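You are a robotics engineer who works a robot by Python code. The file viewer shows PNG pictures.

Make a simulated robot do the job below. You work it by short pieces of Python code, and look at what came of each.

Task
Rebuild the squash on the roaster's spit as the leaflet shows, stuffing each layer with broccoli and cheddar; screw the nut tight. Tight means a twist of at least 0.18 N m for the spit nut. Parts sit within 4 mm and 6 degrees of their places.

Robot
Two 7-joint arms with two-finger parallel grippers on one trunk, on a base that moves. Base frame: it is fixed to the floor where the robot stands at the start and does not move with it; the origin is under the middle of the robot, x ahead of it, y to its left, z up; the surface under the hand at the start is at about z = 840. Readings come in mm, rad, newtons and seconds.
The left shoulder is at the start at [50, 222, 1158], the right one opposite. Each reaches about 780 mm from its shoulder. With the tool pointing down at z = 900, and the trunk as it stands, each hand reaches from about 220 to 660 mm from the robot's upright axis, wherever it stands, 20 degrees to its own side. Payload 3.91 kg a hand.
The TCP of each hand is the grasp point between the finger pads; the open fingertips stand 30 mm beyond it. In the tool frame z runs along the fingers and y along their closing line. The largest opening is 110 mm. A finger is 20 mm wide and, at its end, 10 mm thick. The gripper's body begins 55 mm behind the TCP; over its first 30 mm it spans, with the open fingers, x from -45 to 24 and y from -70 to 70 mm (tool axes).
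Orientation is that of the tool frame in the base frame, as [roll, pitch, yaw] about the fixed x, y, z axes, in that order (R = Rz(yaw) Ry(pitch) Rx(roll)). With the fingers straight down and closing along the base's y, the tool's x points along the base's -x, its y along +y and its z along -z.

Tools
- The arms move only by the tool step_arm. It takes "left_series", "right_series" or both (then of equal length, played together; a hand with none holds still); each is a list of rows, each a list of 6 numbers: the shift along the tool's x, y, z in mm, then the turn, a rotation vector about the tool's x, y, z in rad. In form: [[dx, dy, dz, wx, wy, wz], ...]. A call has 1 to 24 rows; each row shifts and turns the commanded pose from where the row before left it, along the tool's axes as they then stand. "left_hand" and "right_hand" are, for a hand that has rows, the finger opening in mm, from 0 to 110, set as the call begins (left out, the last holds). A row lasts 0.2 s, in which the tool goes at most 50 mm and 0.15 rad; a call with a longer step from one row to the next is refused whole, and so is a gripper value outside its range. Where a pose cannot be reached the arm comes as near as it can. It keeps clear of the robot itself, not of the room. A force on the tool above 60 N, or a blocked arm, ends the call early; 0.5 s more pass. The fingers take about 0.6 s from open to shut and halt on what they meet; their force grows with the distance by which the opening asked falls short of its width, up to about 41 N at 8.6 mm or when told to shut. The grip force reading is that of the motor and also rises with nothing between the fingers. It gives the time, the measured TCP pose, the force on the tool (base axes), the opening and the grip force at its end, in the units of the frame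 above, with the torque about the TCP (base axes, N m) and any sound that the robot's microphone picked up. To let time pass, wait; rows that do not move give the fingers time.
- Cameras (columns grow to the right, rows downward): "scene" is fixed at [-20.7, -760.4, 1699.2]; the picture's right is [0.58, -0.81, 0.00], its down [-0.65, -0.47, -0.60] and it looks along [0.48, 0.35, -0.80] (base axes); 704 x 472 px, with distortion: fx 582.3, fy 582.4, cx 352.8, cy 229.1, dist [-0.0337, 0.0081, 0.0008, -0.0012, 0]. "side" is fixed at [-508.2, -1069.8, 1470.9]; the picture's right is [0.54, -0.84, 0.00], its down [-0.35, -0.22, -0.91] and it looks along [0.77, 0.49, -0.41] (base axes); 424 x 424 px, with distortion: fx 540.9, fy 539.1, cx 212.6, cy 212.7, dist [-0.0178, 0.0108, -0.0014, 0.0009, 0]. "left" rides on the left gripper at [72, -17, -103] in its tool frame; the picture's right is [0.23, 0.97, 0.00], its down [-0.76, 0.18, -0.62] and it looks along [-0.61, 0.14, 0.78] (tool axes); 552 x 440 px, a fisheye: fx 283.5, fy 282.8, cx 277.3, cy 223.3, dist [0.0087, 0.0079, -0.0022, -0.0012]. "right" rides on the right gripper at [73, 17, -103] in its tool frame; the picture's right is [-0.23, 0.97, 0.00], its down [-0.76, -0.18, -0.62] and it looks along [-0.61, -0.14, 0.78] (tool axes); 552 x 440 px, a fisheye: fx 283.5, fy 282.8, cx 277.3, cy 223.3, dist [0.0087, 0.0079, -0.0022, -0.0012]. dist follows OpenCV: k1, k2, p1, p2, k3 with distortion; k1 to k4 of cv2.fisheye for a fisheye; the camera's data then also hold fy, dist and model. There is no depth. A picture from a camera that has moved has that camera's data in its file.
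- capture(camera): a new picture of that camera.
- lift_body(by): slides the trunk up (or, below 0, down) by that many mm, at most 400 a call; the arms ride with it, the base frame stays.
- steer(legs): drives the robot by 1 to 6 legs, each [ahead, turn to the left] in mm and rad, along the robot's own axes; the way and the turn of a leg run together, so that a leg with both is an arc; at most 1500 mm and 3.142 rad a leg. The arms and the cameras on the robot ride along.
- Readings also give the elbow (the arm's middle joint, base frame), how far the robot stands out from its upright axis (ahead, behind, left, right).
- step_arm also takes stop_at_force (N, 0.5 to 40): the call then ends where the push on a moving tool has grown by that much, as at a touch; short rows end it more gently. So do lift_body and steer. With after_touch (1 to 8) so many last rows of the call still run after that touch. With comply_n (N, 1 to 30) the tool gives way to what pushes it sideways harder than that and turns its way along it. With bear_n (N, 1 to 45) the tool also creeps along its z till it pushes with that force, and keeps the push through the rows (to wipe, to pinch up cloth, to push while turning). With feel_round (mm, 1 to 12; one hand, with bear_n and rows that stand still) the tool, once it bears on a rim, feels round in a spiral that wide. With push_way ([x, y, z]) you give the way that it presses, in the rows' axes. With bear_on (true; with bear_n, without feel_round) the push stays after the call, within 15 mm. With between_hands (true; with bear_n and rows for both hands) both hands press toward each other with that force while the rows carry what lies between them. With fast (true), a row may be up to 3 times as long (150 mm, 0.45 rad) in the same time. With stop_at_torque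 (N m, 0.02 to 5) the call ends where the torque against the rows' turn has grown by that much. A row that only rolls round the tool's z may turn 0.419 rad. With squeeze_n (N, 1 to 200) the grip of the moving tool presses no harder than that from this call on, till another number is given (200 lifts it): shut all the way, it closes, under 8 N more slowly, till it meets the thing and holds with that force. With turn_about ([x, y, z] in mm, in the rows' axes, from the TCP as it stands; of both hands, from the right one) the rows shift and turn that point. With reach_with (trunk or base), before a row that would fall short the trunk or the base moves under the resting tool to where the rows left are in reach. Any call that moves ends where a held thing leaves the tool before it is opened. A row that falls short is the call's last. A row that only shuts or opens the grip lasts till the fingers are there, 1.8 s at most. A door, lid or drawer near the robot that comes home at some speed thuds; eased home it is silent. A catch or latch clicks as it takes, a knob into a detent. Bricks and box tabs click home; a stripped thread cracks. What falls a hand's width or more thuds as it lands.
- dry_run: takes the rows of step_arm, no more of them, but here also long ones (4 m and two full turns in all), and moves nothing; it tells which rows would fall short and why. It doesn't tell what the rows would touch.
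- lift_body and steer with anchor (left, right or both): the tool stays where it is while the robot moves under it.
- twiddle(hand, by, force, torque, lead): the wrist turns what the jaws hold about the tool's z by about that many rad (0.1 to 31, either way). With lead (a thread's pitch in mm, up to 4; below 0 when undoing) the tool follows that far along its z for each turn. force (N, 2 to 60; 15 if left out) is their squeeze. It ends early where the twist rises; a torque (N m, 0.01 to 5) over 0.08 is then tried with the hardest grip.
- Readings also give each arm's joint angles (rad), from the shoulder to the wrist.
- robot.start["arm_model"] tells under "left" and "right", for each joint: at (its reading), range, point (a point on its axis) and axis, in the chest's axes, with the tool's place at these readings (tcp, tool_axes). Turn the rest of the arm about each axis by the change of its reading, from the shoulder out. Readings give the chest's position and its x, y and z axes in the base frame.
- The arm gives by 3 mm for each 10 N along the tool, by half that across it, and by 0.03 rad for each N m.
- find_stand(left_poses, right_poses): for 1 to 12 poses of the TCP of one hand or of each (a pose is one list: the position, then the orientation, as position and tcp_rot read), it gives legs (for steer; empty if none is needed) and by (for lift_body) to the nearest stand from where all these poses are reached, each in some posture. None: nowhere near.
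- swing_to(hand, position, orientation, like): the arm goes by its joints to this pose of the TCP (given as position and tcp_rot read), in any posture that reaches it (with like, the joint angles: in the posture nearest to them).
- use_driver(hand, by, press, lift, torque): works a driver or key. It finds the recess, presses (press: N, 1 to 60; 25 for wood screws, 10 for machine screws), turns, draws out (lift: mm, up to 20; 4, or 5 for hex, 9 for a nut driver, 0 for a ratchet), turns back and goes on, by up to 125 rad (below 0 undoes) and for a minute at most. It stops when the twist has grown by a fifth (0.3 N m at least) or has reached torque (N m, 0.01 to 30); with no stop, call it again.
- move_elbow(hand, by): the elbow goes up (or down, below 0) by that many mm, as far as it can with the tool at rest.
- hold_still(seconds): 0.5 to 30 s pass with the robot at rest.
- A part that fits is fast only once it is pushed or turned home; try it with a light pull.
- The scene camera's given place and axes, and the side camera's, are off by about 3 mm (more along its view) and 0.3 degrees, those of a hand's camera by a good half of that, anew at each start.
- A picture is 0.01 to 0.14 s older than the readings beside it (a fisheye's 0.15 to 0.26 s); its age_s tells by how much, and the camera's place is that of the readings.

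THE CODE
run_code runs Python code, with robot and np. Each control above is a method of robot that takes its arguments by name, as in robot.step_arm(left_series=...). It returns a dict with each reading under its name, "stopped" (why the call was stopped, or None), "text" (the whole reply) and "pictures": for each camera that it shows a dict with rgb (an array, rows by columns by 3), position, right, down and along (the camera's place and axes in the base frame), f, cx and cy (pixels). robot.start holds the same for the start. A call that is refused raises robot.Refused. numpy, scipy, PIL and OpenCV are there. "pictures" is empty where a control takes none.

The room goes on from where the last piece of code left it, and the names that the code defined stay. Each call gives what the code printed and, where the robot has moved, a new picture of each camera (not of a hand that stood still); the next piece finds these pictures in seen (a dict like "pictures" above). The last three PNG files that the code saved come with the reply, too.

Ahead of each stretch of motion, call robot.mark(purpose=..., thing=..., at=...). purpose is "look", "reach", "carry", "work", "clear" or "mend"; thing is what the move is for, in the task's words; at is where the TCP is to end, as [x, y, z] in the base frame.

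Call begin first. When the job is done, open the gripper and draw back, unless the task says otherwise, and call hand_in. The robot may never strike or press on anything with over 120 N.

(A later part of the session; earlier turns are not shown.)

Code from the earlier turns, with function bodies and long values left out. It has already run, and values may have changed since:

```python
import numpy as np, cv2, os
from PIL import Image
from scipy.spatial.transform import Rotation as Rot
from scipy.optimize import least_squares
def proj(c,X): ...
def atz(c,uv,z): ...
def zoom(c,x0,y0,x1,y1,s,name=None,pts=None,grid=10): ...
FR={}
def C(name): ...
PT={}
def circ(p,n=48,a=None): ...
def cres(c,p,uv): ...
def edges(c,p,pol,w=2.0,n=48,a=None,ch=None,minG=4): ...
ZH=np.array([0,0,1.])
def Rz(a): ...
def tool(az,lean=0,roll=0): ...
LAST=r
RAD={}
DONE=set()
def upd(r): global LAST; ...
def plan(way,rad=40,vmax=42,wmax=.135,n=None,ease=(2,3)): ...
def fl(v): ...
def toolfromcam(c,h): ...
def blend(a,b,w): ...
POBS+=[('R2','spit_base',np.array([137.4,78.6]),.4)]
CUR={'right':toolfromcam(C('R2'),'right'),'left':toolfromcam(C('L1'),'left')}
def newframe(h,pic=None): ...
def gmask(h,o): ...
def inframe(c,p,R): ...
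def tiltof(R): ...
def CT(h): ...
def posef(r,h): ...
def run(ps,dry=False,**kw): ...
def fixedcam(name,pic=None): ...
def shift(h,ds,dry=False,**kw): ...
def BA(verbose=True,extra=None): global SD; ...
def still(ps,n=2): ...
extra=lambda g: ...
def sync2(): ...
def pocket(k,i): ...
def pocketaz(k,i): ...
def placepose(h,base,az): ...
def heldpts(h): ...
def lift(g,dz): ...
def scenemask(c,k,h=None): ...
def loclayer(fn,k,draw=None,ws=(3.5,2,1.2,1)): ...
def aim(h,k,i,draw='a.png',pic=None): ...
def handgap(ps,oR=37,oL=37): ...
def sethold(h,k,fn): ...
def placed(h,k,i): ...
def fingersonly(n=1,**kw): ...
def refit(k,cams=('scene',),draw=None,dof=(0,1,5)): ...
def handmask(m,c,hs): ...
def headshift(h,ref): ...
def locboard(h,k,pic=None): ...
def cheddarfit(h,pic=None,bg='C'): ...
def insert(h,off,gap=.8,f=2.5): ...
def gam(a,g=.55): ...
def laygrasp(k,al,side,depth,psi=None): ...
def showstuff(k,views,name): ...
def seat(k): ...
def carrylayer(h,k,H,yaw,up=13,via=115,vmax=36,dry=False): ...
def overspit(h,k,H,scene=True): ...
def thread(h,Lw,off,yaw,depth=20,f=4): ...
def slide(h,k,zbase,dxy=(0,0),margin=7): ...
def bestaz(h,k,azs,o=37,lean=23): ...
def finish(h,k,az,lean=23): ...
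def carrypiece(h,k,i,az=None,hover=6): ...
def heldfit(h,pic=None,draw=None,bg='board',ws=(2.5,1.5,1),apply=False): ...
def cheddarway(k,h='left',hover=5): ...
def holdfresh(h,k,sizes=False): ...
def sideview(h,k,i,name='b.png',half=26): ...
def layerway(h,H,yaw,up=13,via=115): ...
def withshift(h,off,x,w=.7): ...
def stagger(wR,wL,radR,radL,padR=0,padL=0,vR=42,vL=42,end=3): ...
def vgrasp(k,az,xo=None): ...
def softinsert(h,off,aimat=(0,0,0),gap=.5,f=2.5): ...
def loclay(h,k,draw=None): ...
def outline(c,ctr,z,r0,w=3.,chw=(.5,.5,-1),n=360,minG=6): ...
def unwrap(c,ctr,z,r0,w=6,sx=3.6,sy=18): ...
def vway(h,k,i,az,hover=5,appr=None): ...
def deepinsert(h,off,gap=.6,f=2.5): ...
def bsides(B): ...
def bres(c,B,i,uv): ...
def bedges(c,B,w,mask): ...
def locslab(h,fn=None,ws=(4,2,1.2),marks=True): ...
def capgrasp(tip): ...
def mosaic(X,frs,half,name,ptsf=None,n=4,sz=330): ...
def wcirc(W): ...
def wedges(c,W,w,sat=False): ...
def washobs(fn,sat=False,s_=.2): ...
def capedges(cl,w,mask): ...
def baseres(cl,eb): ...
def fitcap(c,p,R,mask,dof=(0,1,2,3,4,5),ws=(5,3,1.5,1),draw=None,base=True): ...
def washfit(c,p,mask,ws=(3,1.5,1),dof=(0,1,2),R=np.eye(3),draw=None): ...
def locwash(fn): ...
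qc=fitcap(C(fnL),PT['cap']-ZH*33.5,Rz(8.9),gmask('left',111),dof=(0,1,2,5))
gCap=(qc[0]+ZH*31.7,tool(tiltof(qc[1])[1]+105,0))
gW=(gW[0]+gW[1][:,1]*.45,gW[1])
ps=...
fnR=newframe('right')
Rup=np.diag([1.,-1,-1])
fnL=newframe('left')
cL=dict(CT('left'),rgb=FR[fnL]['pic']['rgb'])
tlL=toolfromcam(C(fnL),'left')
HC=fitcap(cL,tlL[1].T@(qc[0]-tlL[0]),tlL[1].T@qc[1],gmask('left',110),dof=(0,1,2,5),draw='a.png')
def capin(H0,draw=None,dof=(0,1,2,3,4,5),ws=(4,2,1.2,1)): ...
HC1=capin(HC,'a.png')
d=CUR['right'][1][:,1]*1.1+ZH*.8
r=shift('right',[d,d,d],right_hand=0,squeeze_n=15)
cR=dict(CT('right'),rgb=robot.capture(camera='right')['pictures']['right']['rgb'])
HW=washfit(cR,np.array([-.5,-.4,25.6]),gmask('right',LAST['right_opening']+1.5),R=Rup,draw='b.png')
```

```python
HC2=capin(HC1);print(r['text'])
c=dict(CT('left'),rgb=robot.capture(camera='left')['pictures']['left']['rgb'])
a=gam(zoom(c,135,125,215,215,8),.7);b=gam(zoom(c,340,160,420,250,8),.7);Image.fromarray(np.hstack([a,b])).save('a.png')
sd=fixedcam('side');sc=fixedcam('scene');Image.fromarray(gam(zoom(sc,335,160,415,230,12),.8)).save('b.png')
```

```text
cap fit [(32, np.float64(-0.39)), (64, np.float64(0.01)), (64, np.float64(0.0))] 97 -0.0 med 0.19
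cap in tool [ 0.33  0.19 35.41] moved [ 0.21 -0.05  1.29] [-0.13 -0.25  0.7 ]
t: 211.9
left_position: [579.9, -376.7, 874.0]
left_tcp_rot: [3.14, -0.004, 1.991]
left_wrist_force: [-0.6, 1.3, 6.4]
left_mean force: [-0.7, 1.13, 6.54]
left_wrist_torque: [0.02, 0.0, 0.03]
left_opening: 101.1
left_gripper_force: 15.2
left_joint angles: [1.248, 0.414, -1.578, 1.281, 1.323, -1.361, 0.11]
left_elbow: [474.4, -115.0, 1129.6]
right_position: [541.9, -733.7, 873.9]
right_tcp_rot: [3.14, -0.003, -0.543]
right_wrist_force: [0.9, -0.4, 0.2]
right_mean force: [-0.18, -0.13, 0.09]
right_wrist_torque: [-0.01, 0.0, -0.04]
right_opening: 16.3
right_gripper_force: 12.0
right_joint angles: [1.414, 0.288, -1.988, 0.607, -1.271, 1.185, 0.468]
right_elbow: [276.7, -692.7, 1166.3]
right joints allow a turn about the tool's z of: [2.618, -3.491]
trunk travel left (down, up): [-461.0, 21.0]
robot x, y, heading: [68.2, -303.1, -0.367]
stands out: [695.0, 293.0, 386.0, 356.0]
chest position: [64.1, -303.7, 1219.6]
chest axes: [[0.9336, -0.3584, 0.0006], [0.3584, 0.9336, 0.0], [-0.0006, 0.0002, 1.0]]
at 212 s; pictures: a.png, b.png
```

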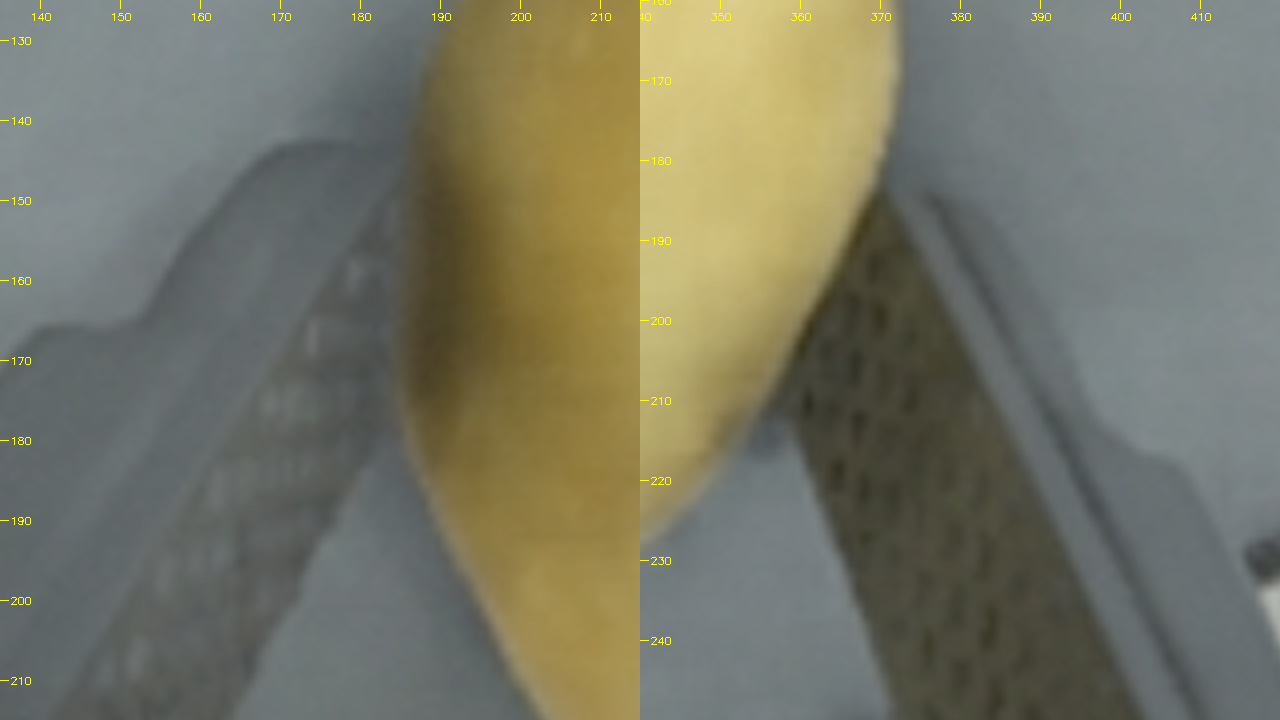

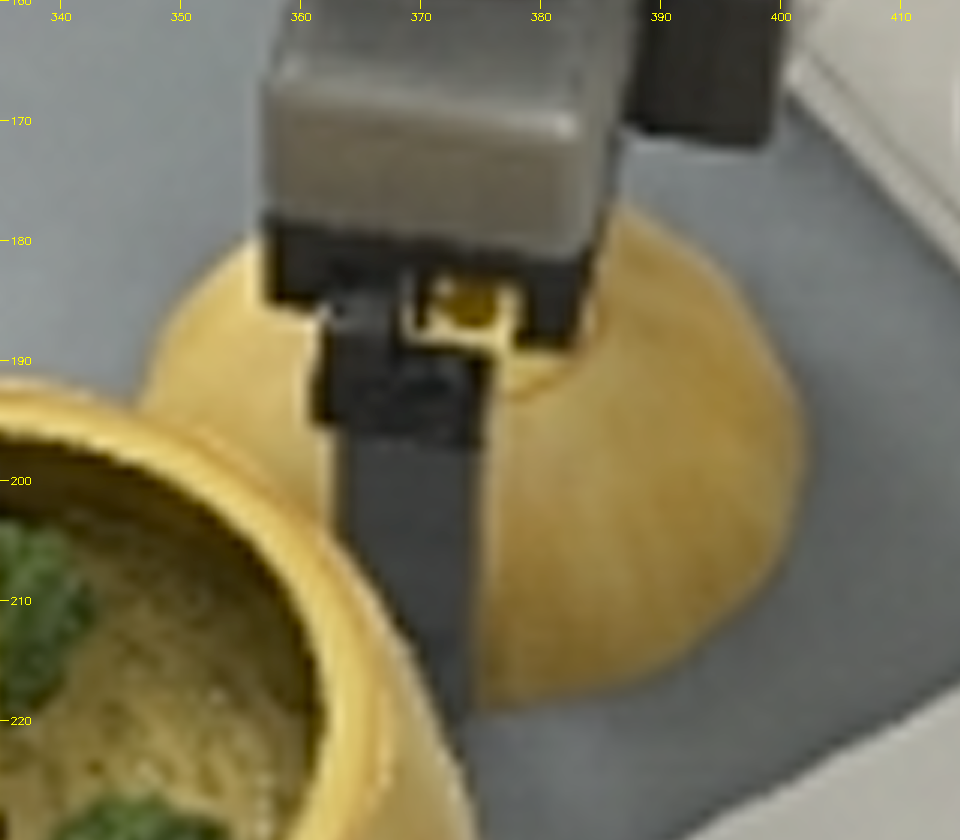

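```python
r=upd(robot.hold_still(seconds=1.0));print([(k,r[k]) for k in r if k.startswith('left_') and 'joint' not in k])
HC3=capin(HC2)
```

```text
[('left_position', [579.9, -376.7, 874.0]), ('left_tcp_rot', [3.14, -0.004, 1.991]), ('left_wrist_force', [0.3, 0.3, 6.4]), ('left_mean force', [-0.82, 1.24, 6.18]), ('left_wrist_torque', [0.03, 0.0, 0.04]), ('left_opening', 101.1), ('left_gripper_force', 15.1), ('left_elbow', [474.4, -115.0, 1129.6])]
cap fit [(32, np.float64(-0.39)), (64, np.float64(0.0)), (64, np.float64(0.0))] 97 0.0 med 0.19
cap in tool [ 0.32  0.19 35.38] moved [-0.01 -0.   -0.03] [-0.01 -0.04 -0.04]
at 213 s; pictures: scene, side
```

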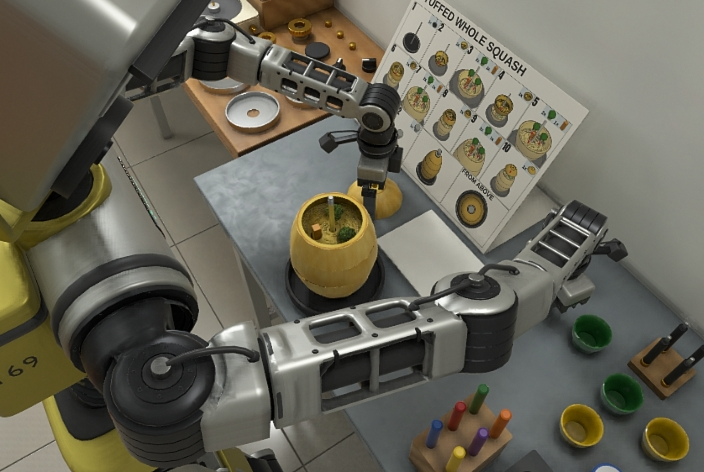

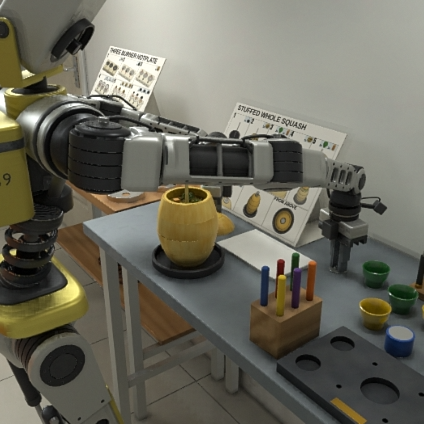

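```python
robot.mark(purpose='carry',thing='squash top',at=fl(CUR['left'][0]+ZH*7.5))
r=shift('left',[[0,0,z] for z in (1.5,3.5,5.5,7.5,7.5,7.5,7.5)])
HC4=capin((HC3[0]+[0,0,max(0,(101.1-r['left_opening']))*.9],HC3[1]),'a.png')
```

```text
t=214.8 stopped=None
 left p=[ 579.2 -377.5  888. ] open=83.8 grip=10.7 F=[-1.2, -0.6, 16.6] M=[0.02, 0.04, 0.13] q=[ 1.26  0.43 -1.56  1.31  1.33 -1.38  0.12] elbz=1135
 left_mean force: [0.35, 0.12, 10.08]
 right_mean force: [-0.04, -0.04, 0.32]
 left joints allow a turn about the tool's z of: [3.142, -2.967]
  left read-target [ 0.35 -1.88  9.13] [-6. -9. -2.]
cap fit [(32, np.float64(-0.2)), (64, np.float64(0.0)), (64, np.float64(0.04))] 101 0.02 med 0.13
cap in tool [ 1.5   0.27 47.17] moved [ 1.18  0.08 -3.78] [0.35 0.71 4.11]
at 215 s; pictures: scene, left, side, a.png
```

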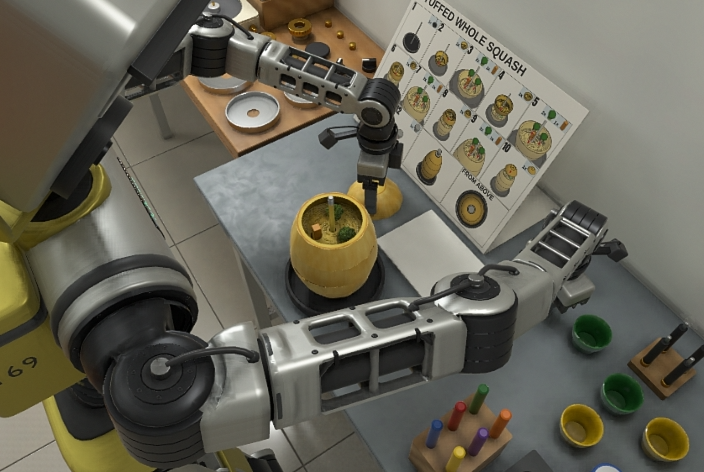

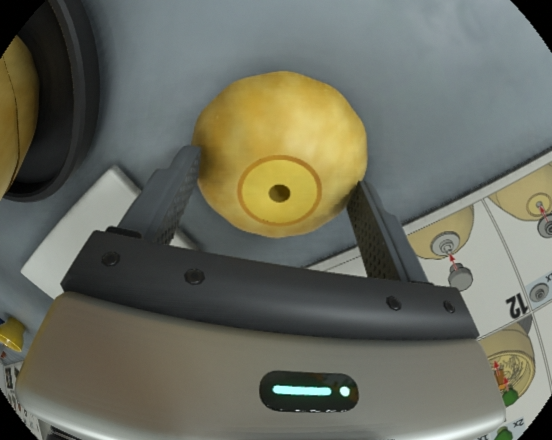

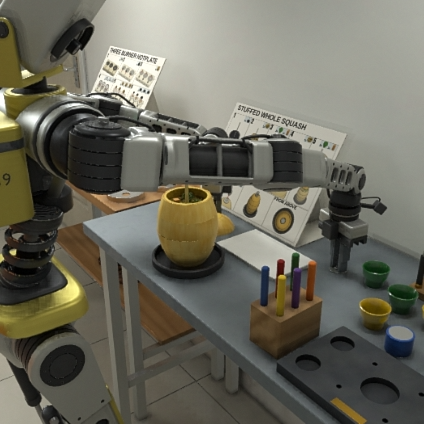

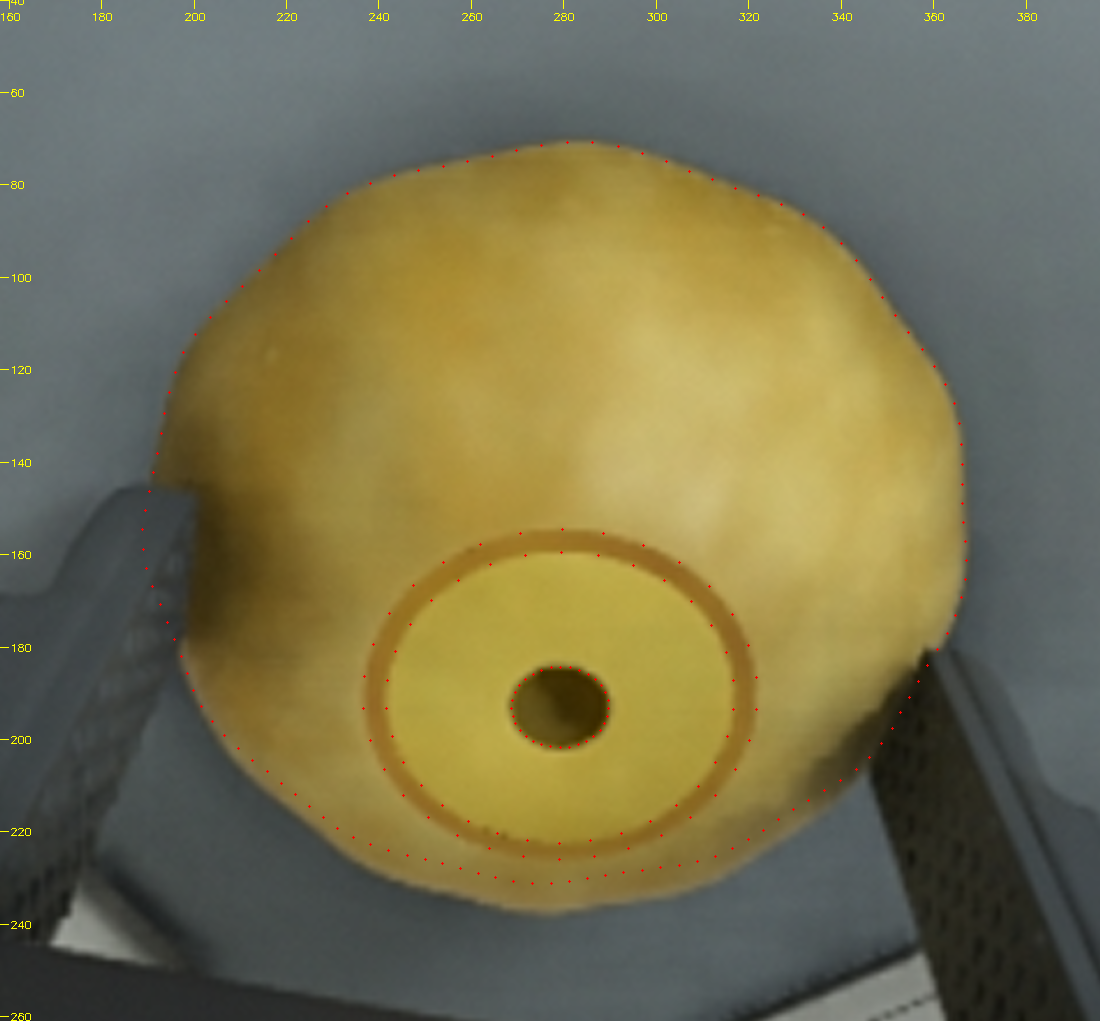

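```python
robot.mark(purpose='mend',thing='squash top that slipped from the fingertips',at=fl(qc[0]+ZH*30))
r=fingersonly(4,left_hand=110)
print(r['left_position'],r['left_mean force'])
HC5=capin((np.array([1.5,.3,39.5]),HC4[1]),'a.png')
```

```text
t=217.1 None {'left': (109.8, 0.0, [-0.4, -0.3, 0.2])}
[579.9, -379.4, 890.8] [0.09, 0.27, 1.97]
cap fit [(14, np.float64(0.01))] 32 -0.07 med 0.21
cap in tool [ 3.1  -0.28 37.78] moved [ 1.6  -0.58 -1.72] [ 0.2  -0.37  0.62]
at 217 s; pictures: scene, left, side, a.png
```

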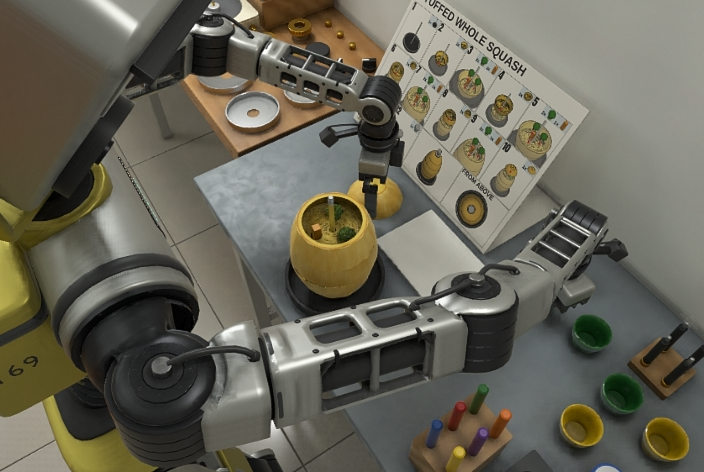

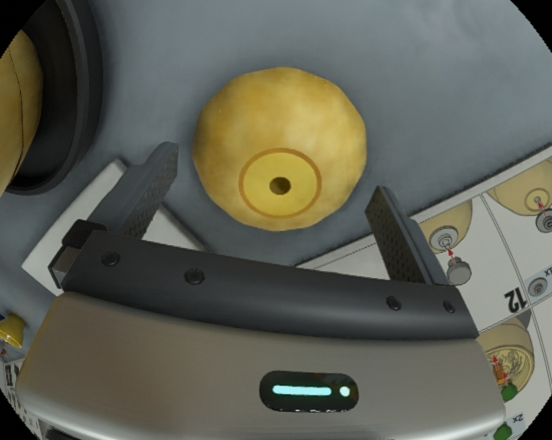

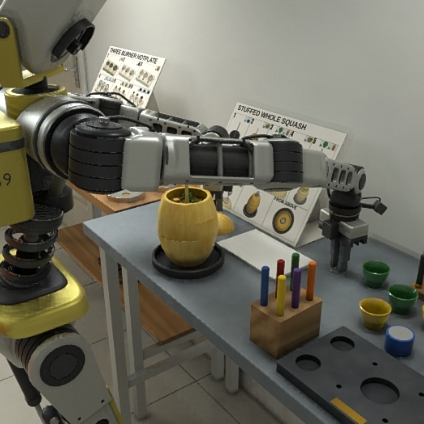

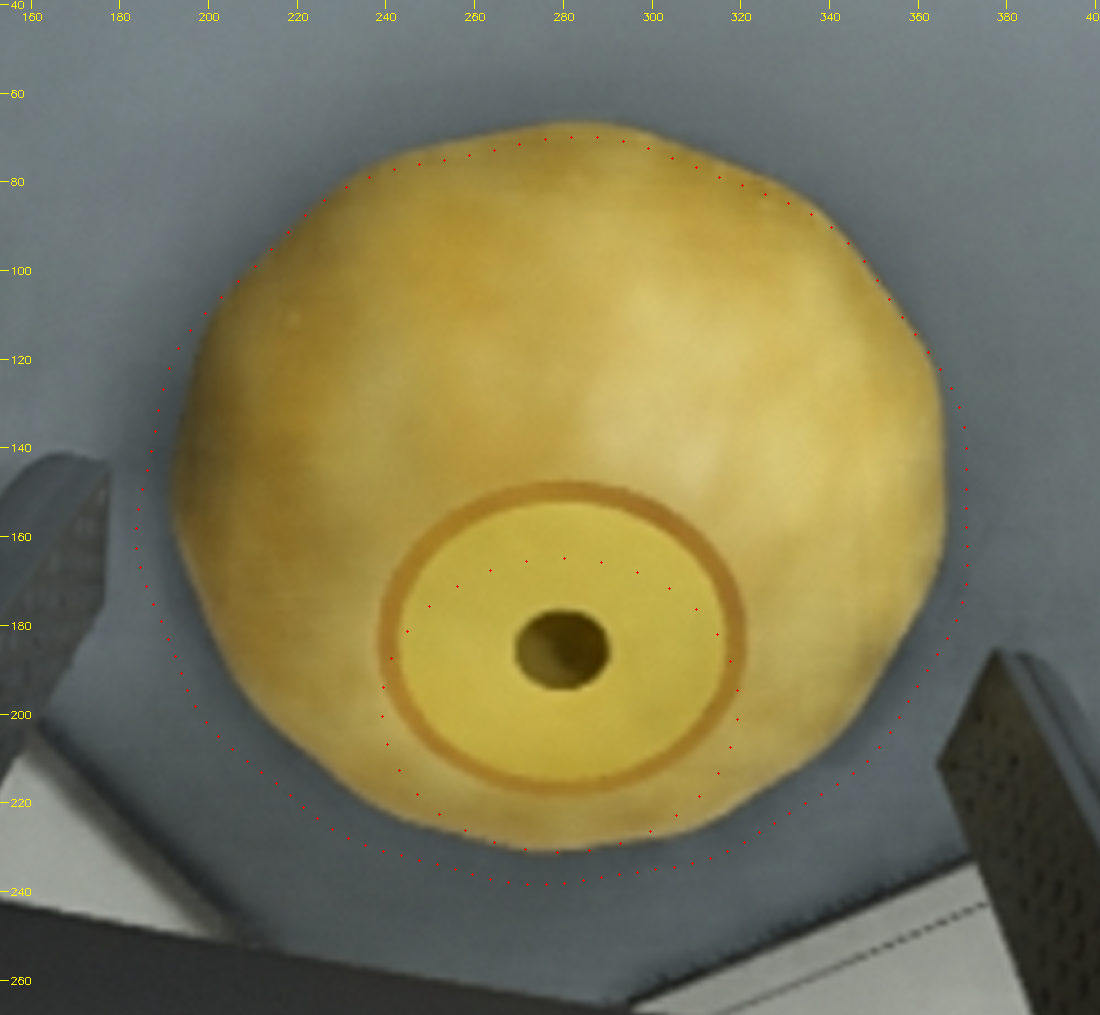

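```python
HC5=capin((np.array([3,.3,52]),HC4[1]),'a.png',ws=(6,4,2,1.2,1))
fnL=newframe('left');tlL=toolfromcam(C(fnL),'left');print(tlL[0],tlL[0]+tlL[1]@HC5[0],tiltof(tlL[1]@HC5[1]),tiltof(tlL[1]))
HC5v=capin((HC5[0],tlL[1].T@Rz(tiltof(tlL[1]@HC5[1])[1])),dof=(0,1,2,5));print(tlL[0]+tlL[1]@HC5v[0],tiltof(tlL[1]@HC5v[1]))
# fingertip close-ups from earlier pictures
ims=[]
for f_,box in (('Lf82',(140,130,200,210)),('Lf82',(355,175,415,255)),('Rf63',(215,160,275,240)),('Rf63',(300,140,360,220))):
    ims.append(gam(zoom(C(f_),*box,6),.6))
Image.fromarray(np.hstack(ims)).save('b.png')
```

```text
cap fit [(32, np.float64(-0.35)), (64, np.float64(0.0)), (64, np.float64(0.0))] 110 -0.0 med 0.17
cap in tool [ 3.32  0.32 51.49] moved [ 0.32  0.02 -0.51] [-0.27  0.08  0.4 ]
[ 580.08 -379.74  890.68] [ 579.32 -377.03  839.16] (array([ 0.15, -0.38]), 3.1) (array([ 0.34, -0.5 ]), 114.2)
cap fit [(32, np.float64(-0.3)), (64, np.float64(0.1)), (64, np.float64(0.1))] 110 0.1 med 0.19
cap in tool [ 3.21  0.3  51.32] moved [-0.1  -0.02 -0.17] [-0.    0.   -0.13]
[ 579.34 -377.13  839.33] (array([-0.,  0.]), 3.2)
at 217 s; pictures: a.png, b.png
```

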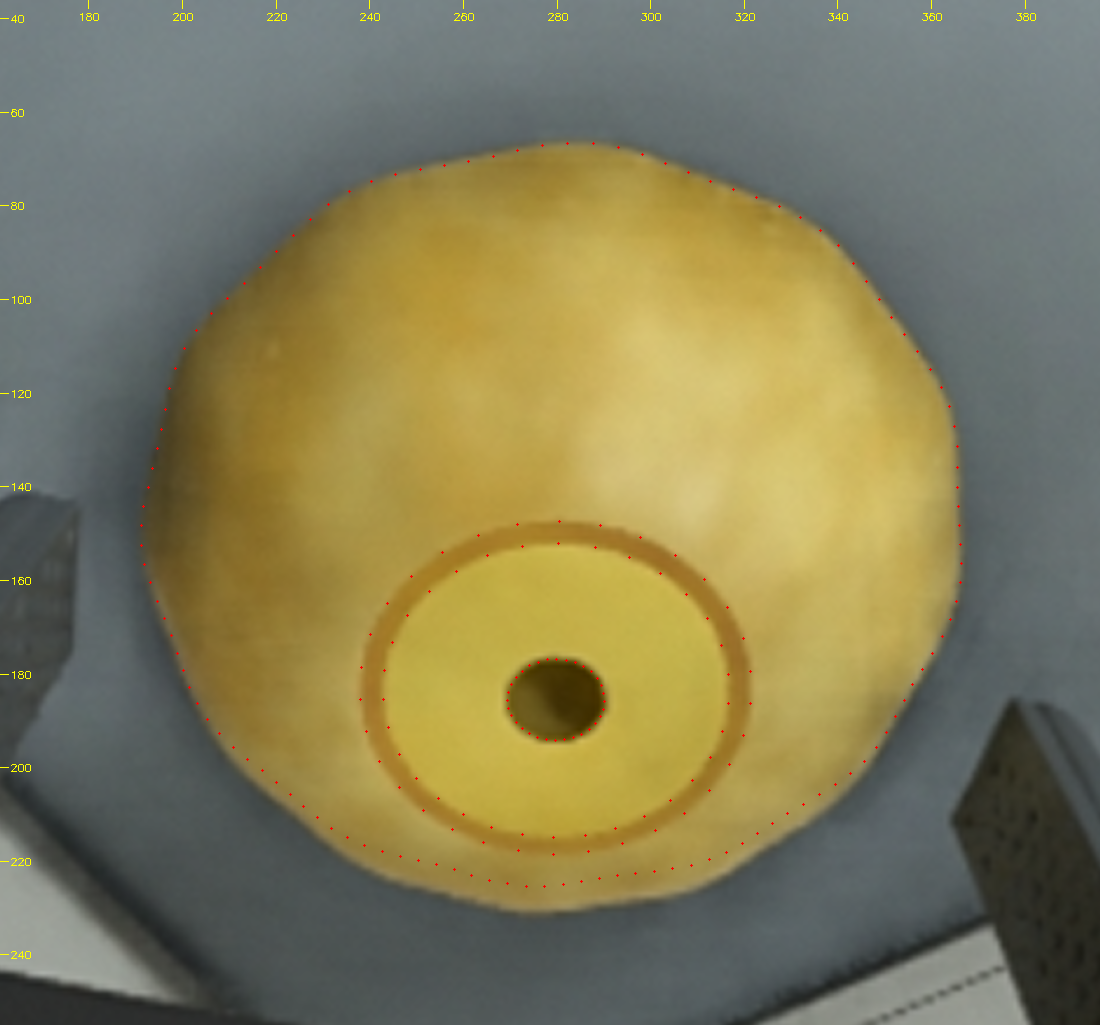

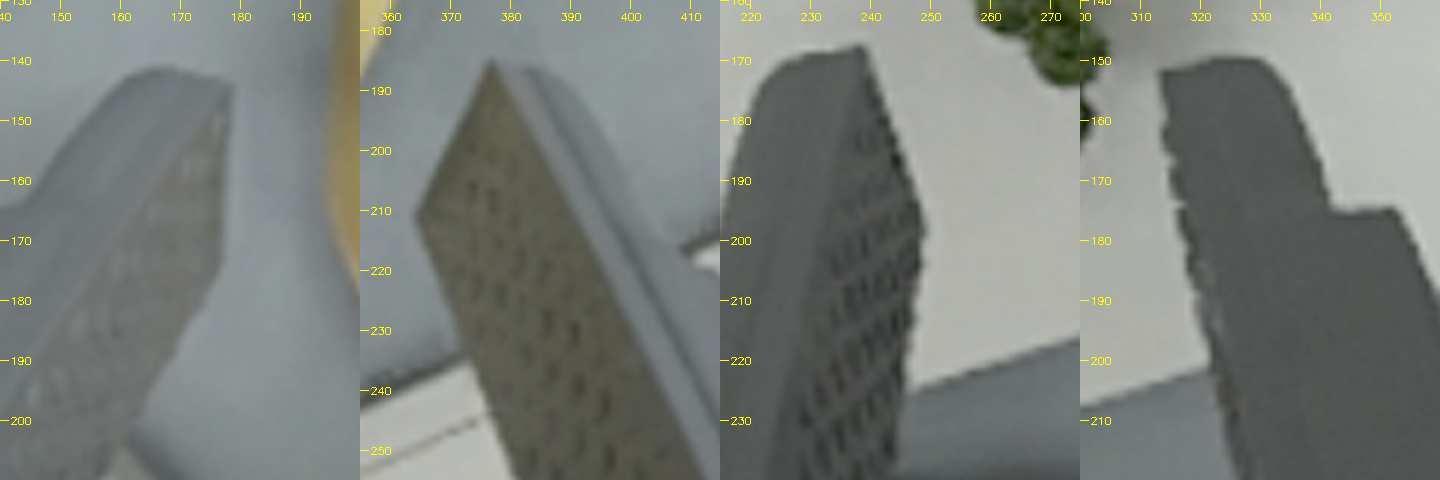

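```python
CUR['left']=(tlL[0],blend((tlL[0],tool(114.2,0)),tlL,.8)[1])
capw=(tlL[0]+tlL[1]@HC5v[0],tlL[1]@HC5v[1]);gCap=(capw[0]+ZH*33.5,tool(114.2,0))
robot.mark(purpose='mend',thing='squash top, gripped anew at its base edge',at=fl(capw[0]+ZH*30))
ps={'left':still(plan([CUR['left'],(gCap[0]+ZH*8,gCap[1]),gCap],rad=5,n=5,ease=(1,2)),2)}
r=run(ps)
HC6=capin((np.array([0,0,33.5]),gCap[1].T@capw[1]),dof=(0,1,2,5),ws=(5,3,1.5,1))
```

```text
t=218.5 stopped=None
 left p=[ 578.5 -373.3  869.8] open=109.6 grip=0.0 F=[-3.4, 3.1, 17.6] M=[0.04, 0.06, 0.01] q=[ 1.23  0.42 -1.56  1.28  1.31 -1.36  0.11] elbz=1128
 left_mean force: [-3.2, 2.21, 17.69]
 right_mean force: [0.0, 0.42, -0.1]
 left joints allow a turn about the tool's z of: [2.967, -2.967]
  left read-target [-0.64  3.73 -3.  ] [-1.  0. -0.]
cap fit [(32, np.float64(-0.3)), (64, np.float64(0.15)), (64, np.float64(0.1))] 110 0.08 med 0.2
cap in tool [-3.15  0.12 30.28] moved [-3.15  0.12 -3.22] [-0.    0.   -0.01]
at 219 s; pictures: scene, left, side
```

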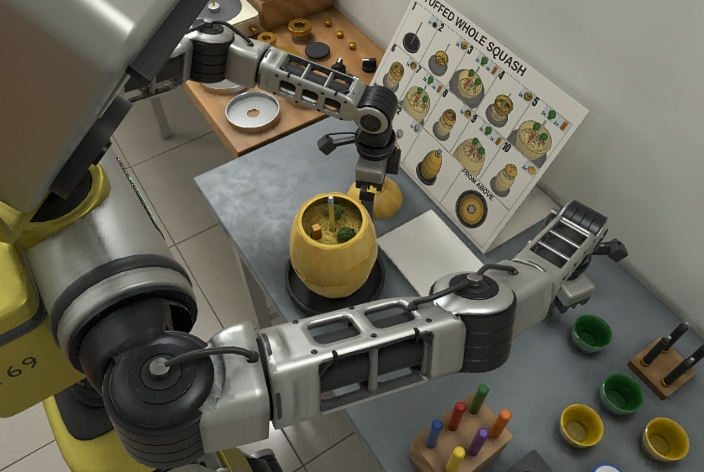

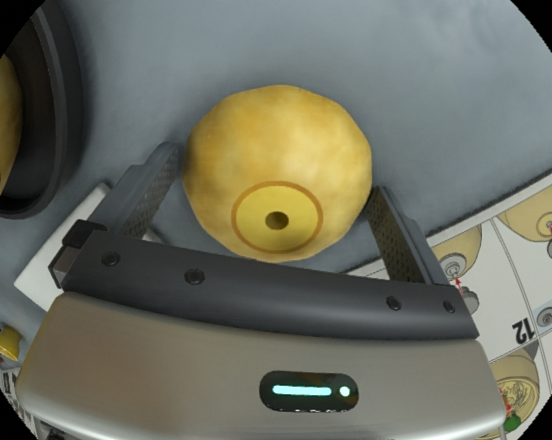

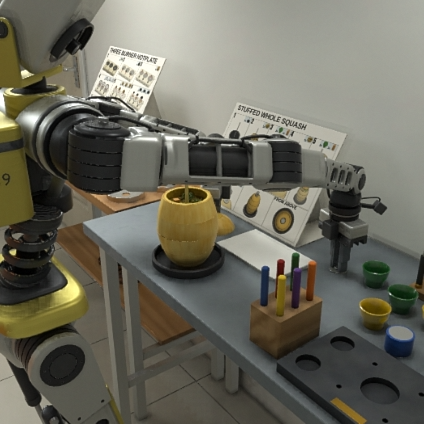

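```python
r=fingersonly(4,left_hand=0,squeeze_n=16);print(r['left_position'],r['left_mean force'],r['left_wrist_torque'])
HC7=capin(HC6,'a.png')
```

```text
t=219.9 None {'left': (104.3, 15.4, [-3.7, 1.9, 17.3])}
[578.6, -373.5, 869.8] [-3.23, 1.92, 17.64] [-0.03, 0.0, 0.03]
cap fit [(32, np.float64(-0.3)), (64, np.float64(0.09)), (64, np.float64(0.0))] 94 -0.0 med 0.19
cap in tool [-2.96  0.13 30.45] moved [0.19 0.01 0.17] [ 0.06  0.28 -0.07]
at 220 s; pictures: scene, left, side, a.png
```

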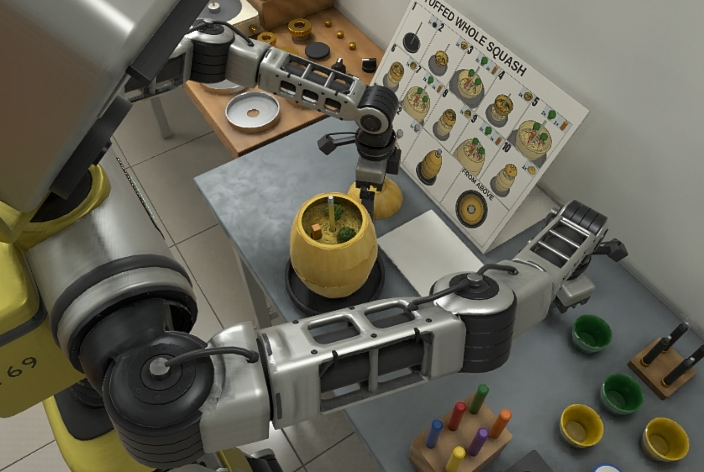

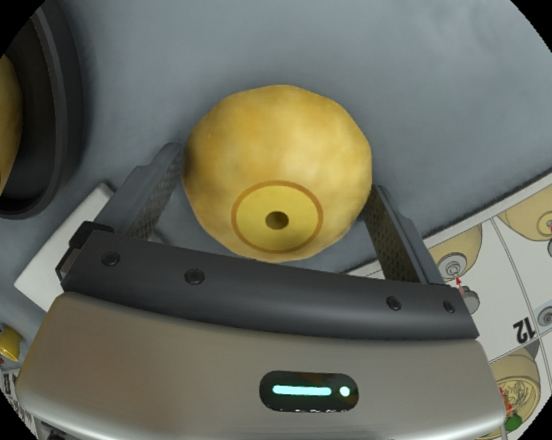

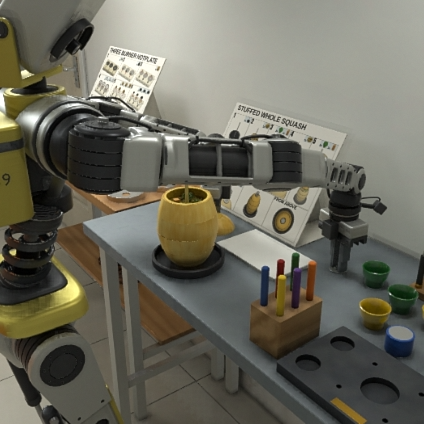

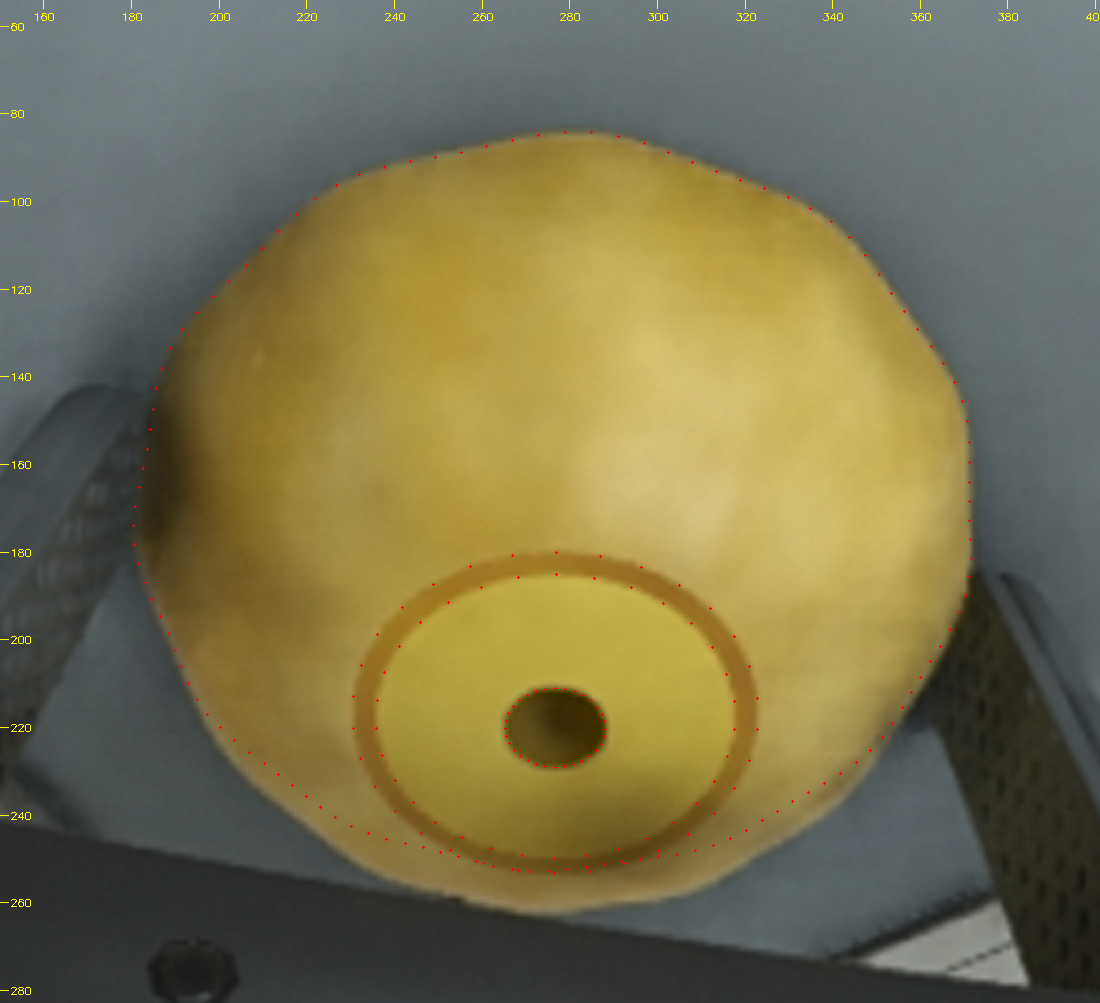

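```python
CUR['left']=(posef(r,'left')[0],tool(114.2,0))
r=shift('left',[[0,0,z] for z in (2.5,5,6.8,8,8,8,8)])
HC8=capin(HC7)
```

```text
t=221.4 stopped=None
 left p=[ 578.1 -373.8  870.2] open=103.7 grip=12.6 F=[0.8, -1.8, 3.4] M=[-0.07, 0.1, 0.02] q=[ 1.23  0.42 -1.56  1.28  1.31 -1.37  0.1 ] elbz=1130
 left_mean force: [0.13, -1.27, 2.68]
 right_mean force: [-0.07, 0.02, -0.03]
 left joints allow a turn about the tool's z of: [3.142, -2.967]
  left read-target [-0.5 -0.3 -7.6] [ 5.  8. -2.]
cap fit [(32, np.float64(-0.29)), (64, np.float64(0.1)), (64, np.float64(0.0))] 95 0.03 med 0.2
cap in tool [-2.99  0.1  31.08] moved [-0.03 -0.03  0.62] [-0.38 -0.31 -0.01]
at 221 s; pictures: scene, side
```

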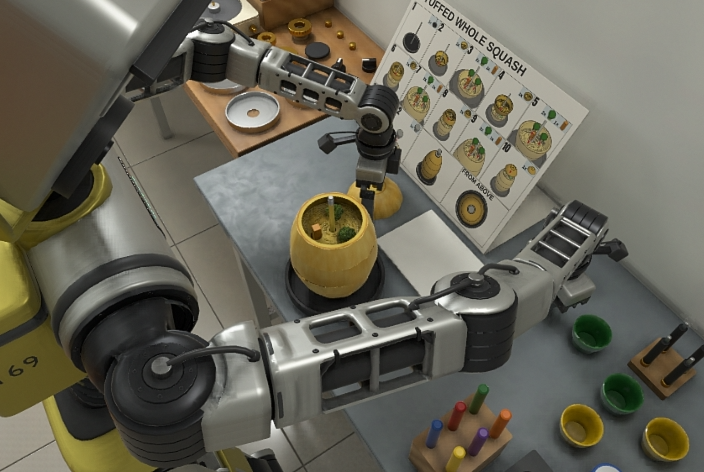

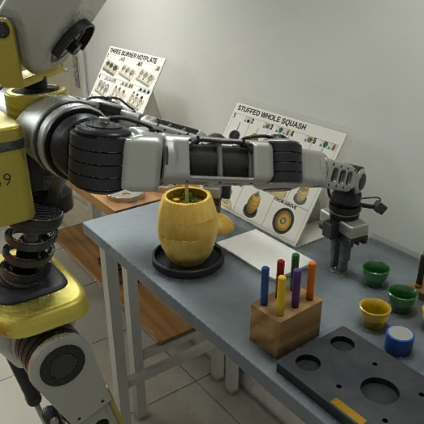

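```python
sc=fixedcam('scene');sd=fixedcam('side');TZ_=839.9
print(atz(sc,np.array([196,178.]),TZ_),atz(sd,np.array([84,222.]),TZ_))
a=gam(zoom(sc,170,90,330,250,5),.8);b=gam(zoom(sd,60,170,180,290,6.67),.8)
Image.fromarray(np.hstack([a[:800],b[:800]])).save('a.png')
a=gam(zoom(C('Rf79'),0,100,220,320,3.64),.8);b=gam(zoom(C('Rf70'),0,0,220,220,3.64),.8)
Image.fromarray(np.hstack([a[:800],b[:800]])).save('b.png')
a=gam(zoom(C('Lf64'),332,0,552,400,2.4),.8);b=gam(zoom(C('Rf49'),0,0,220,220,4.37),.8)
Image.fromarray(np.hstack([a[:960],b[:960]])).save('c.png')
```

```text
[[416.72 -64.07 839.9 ]] [[413.72 -63.91 839.9 ]]
at 221 s; pictures: a.png, b.png, c.png
```

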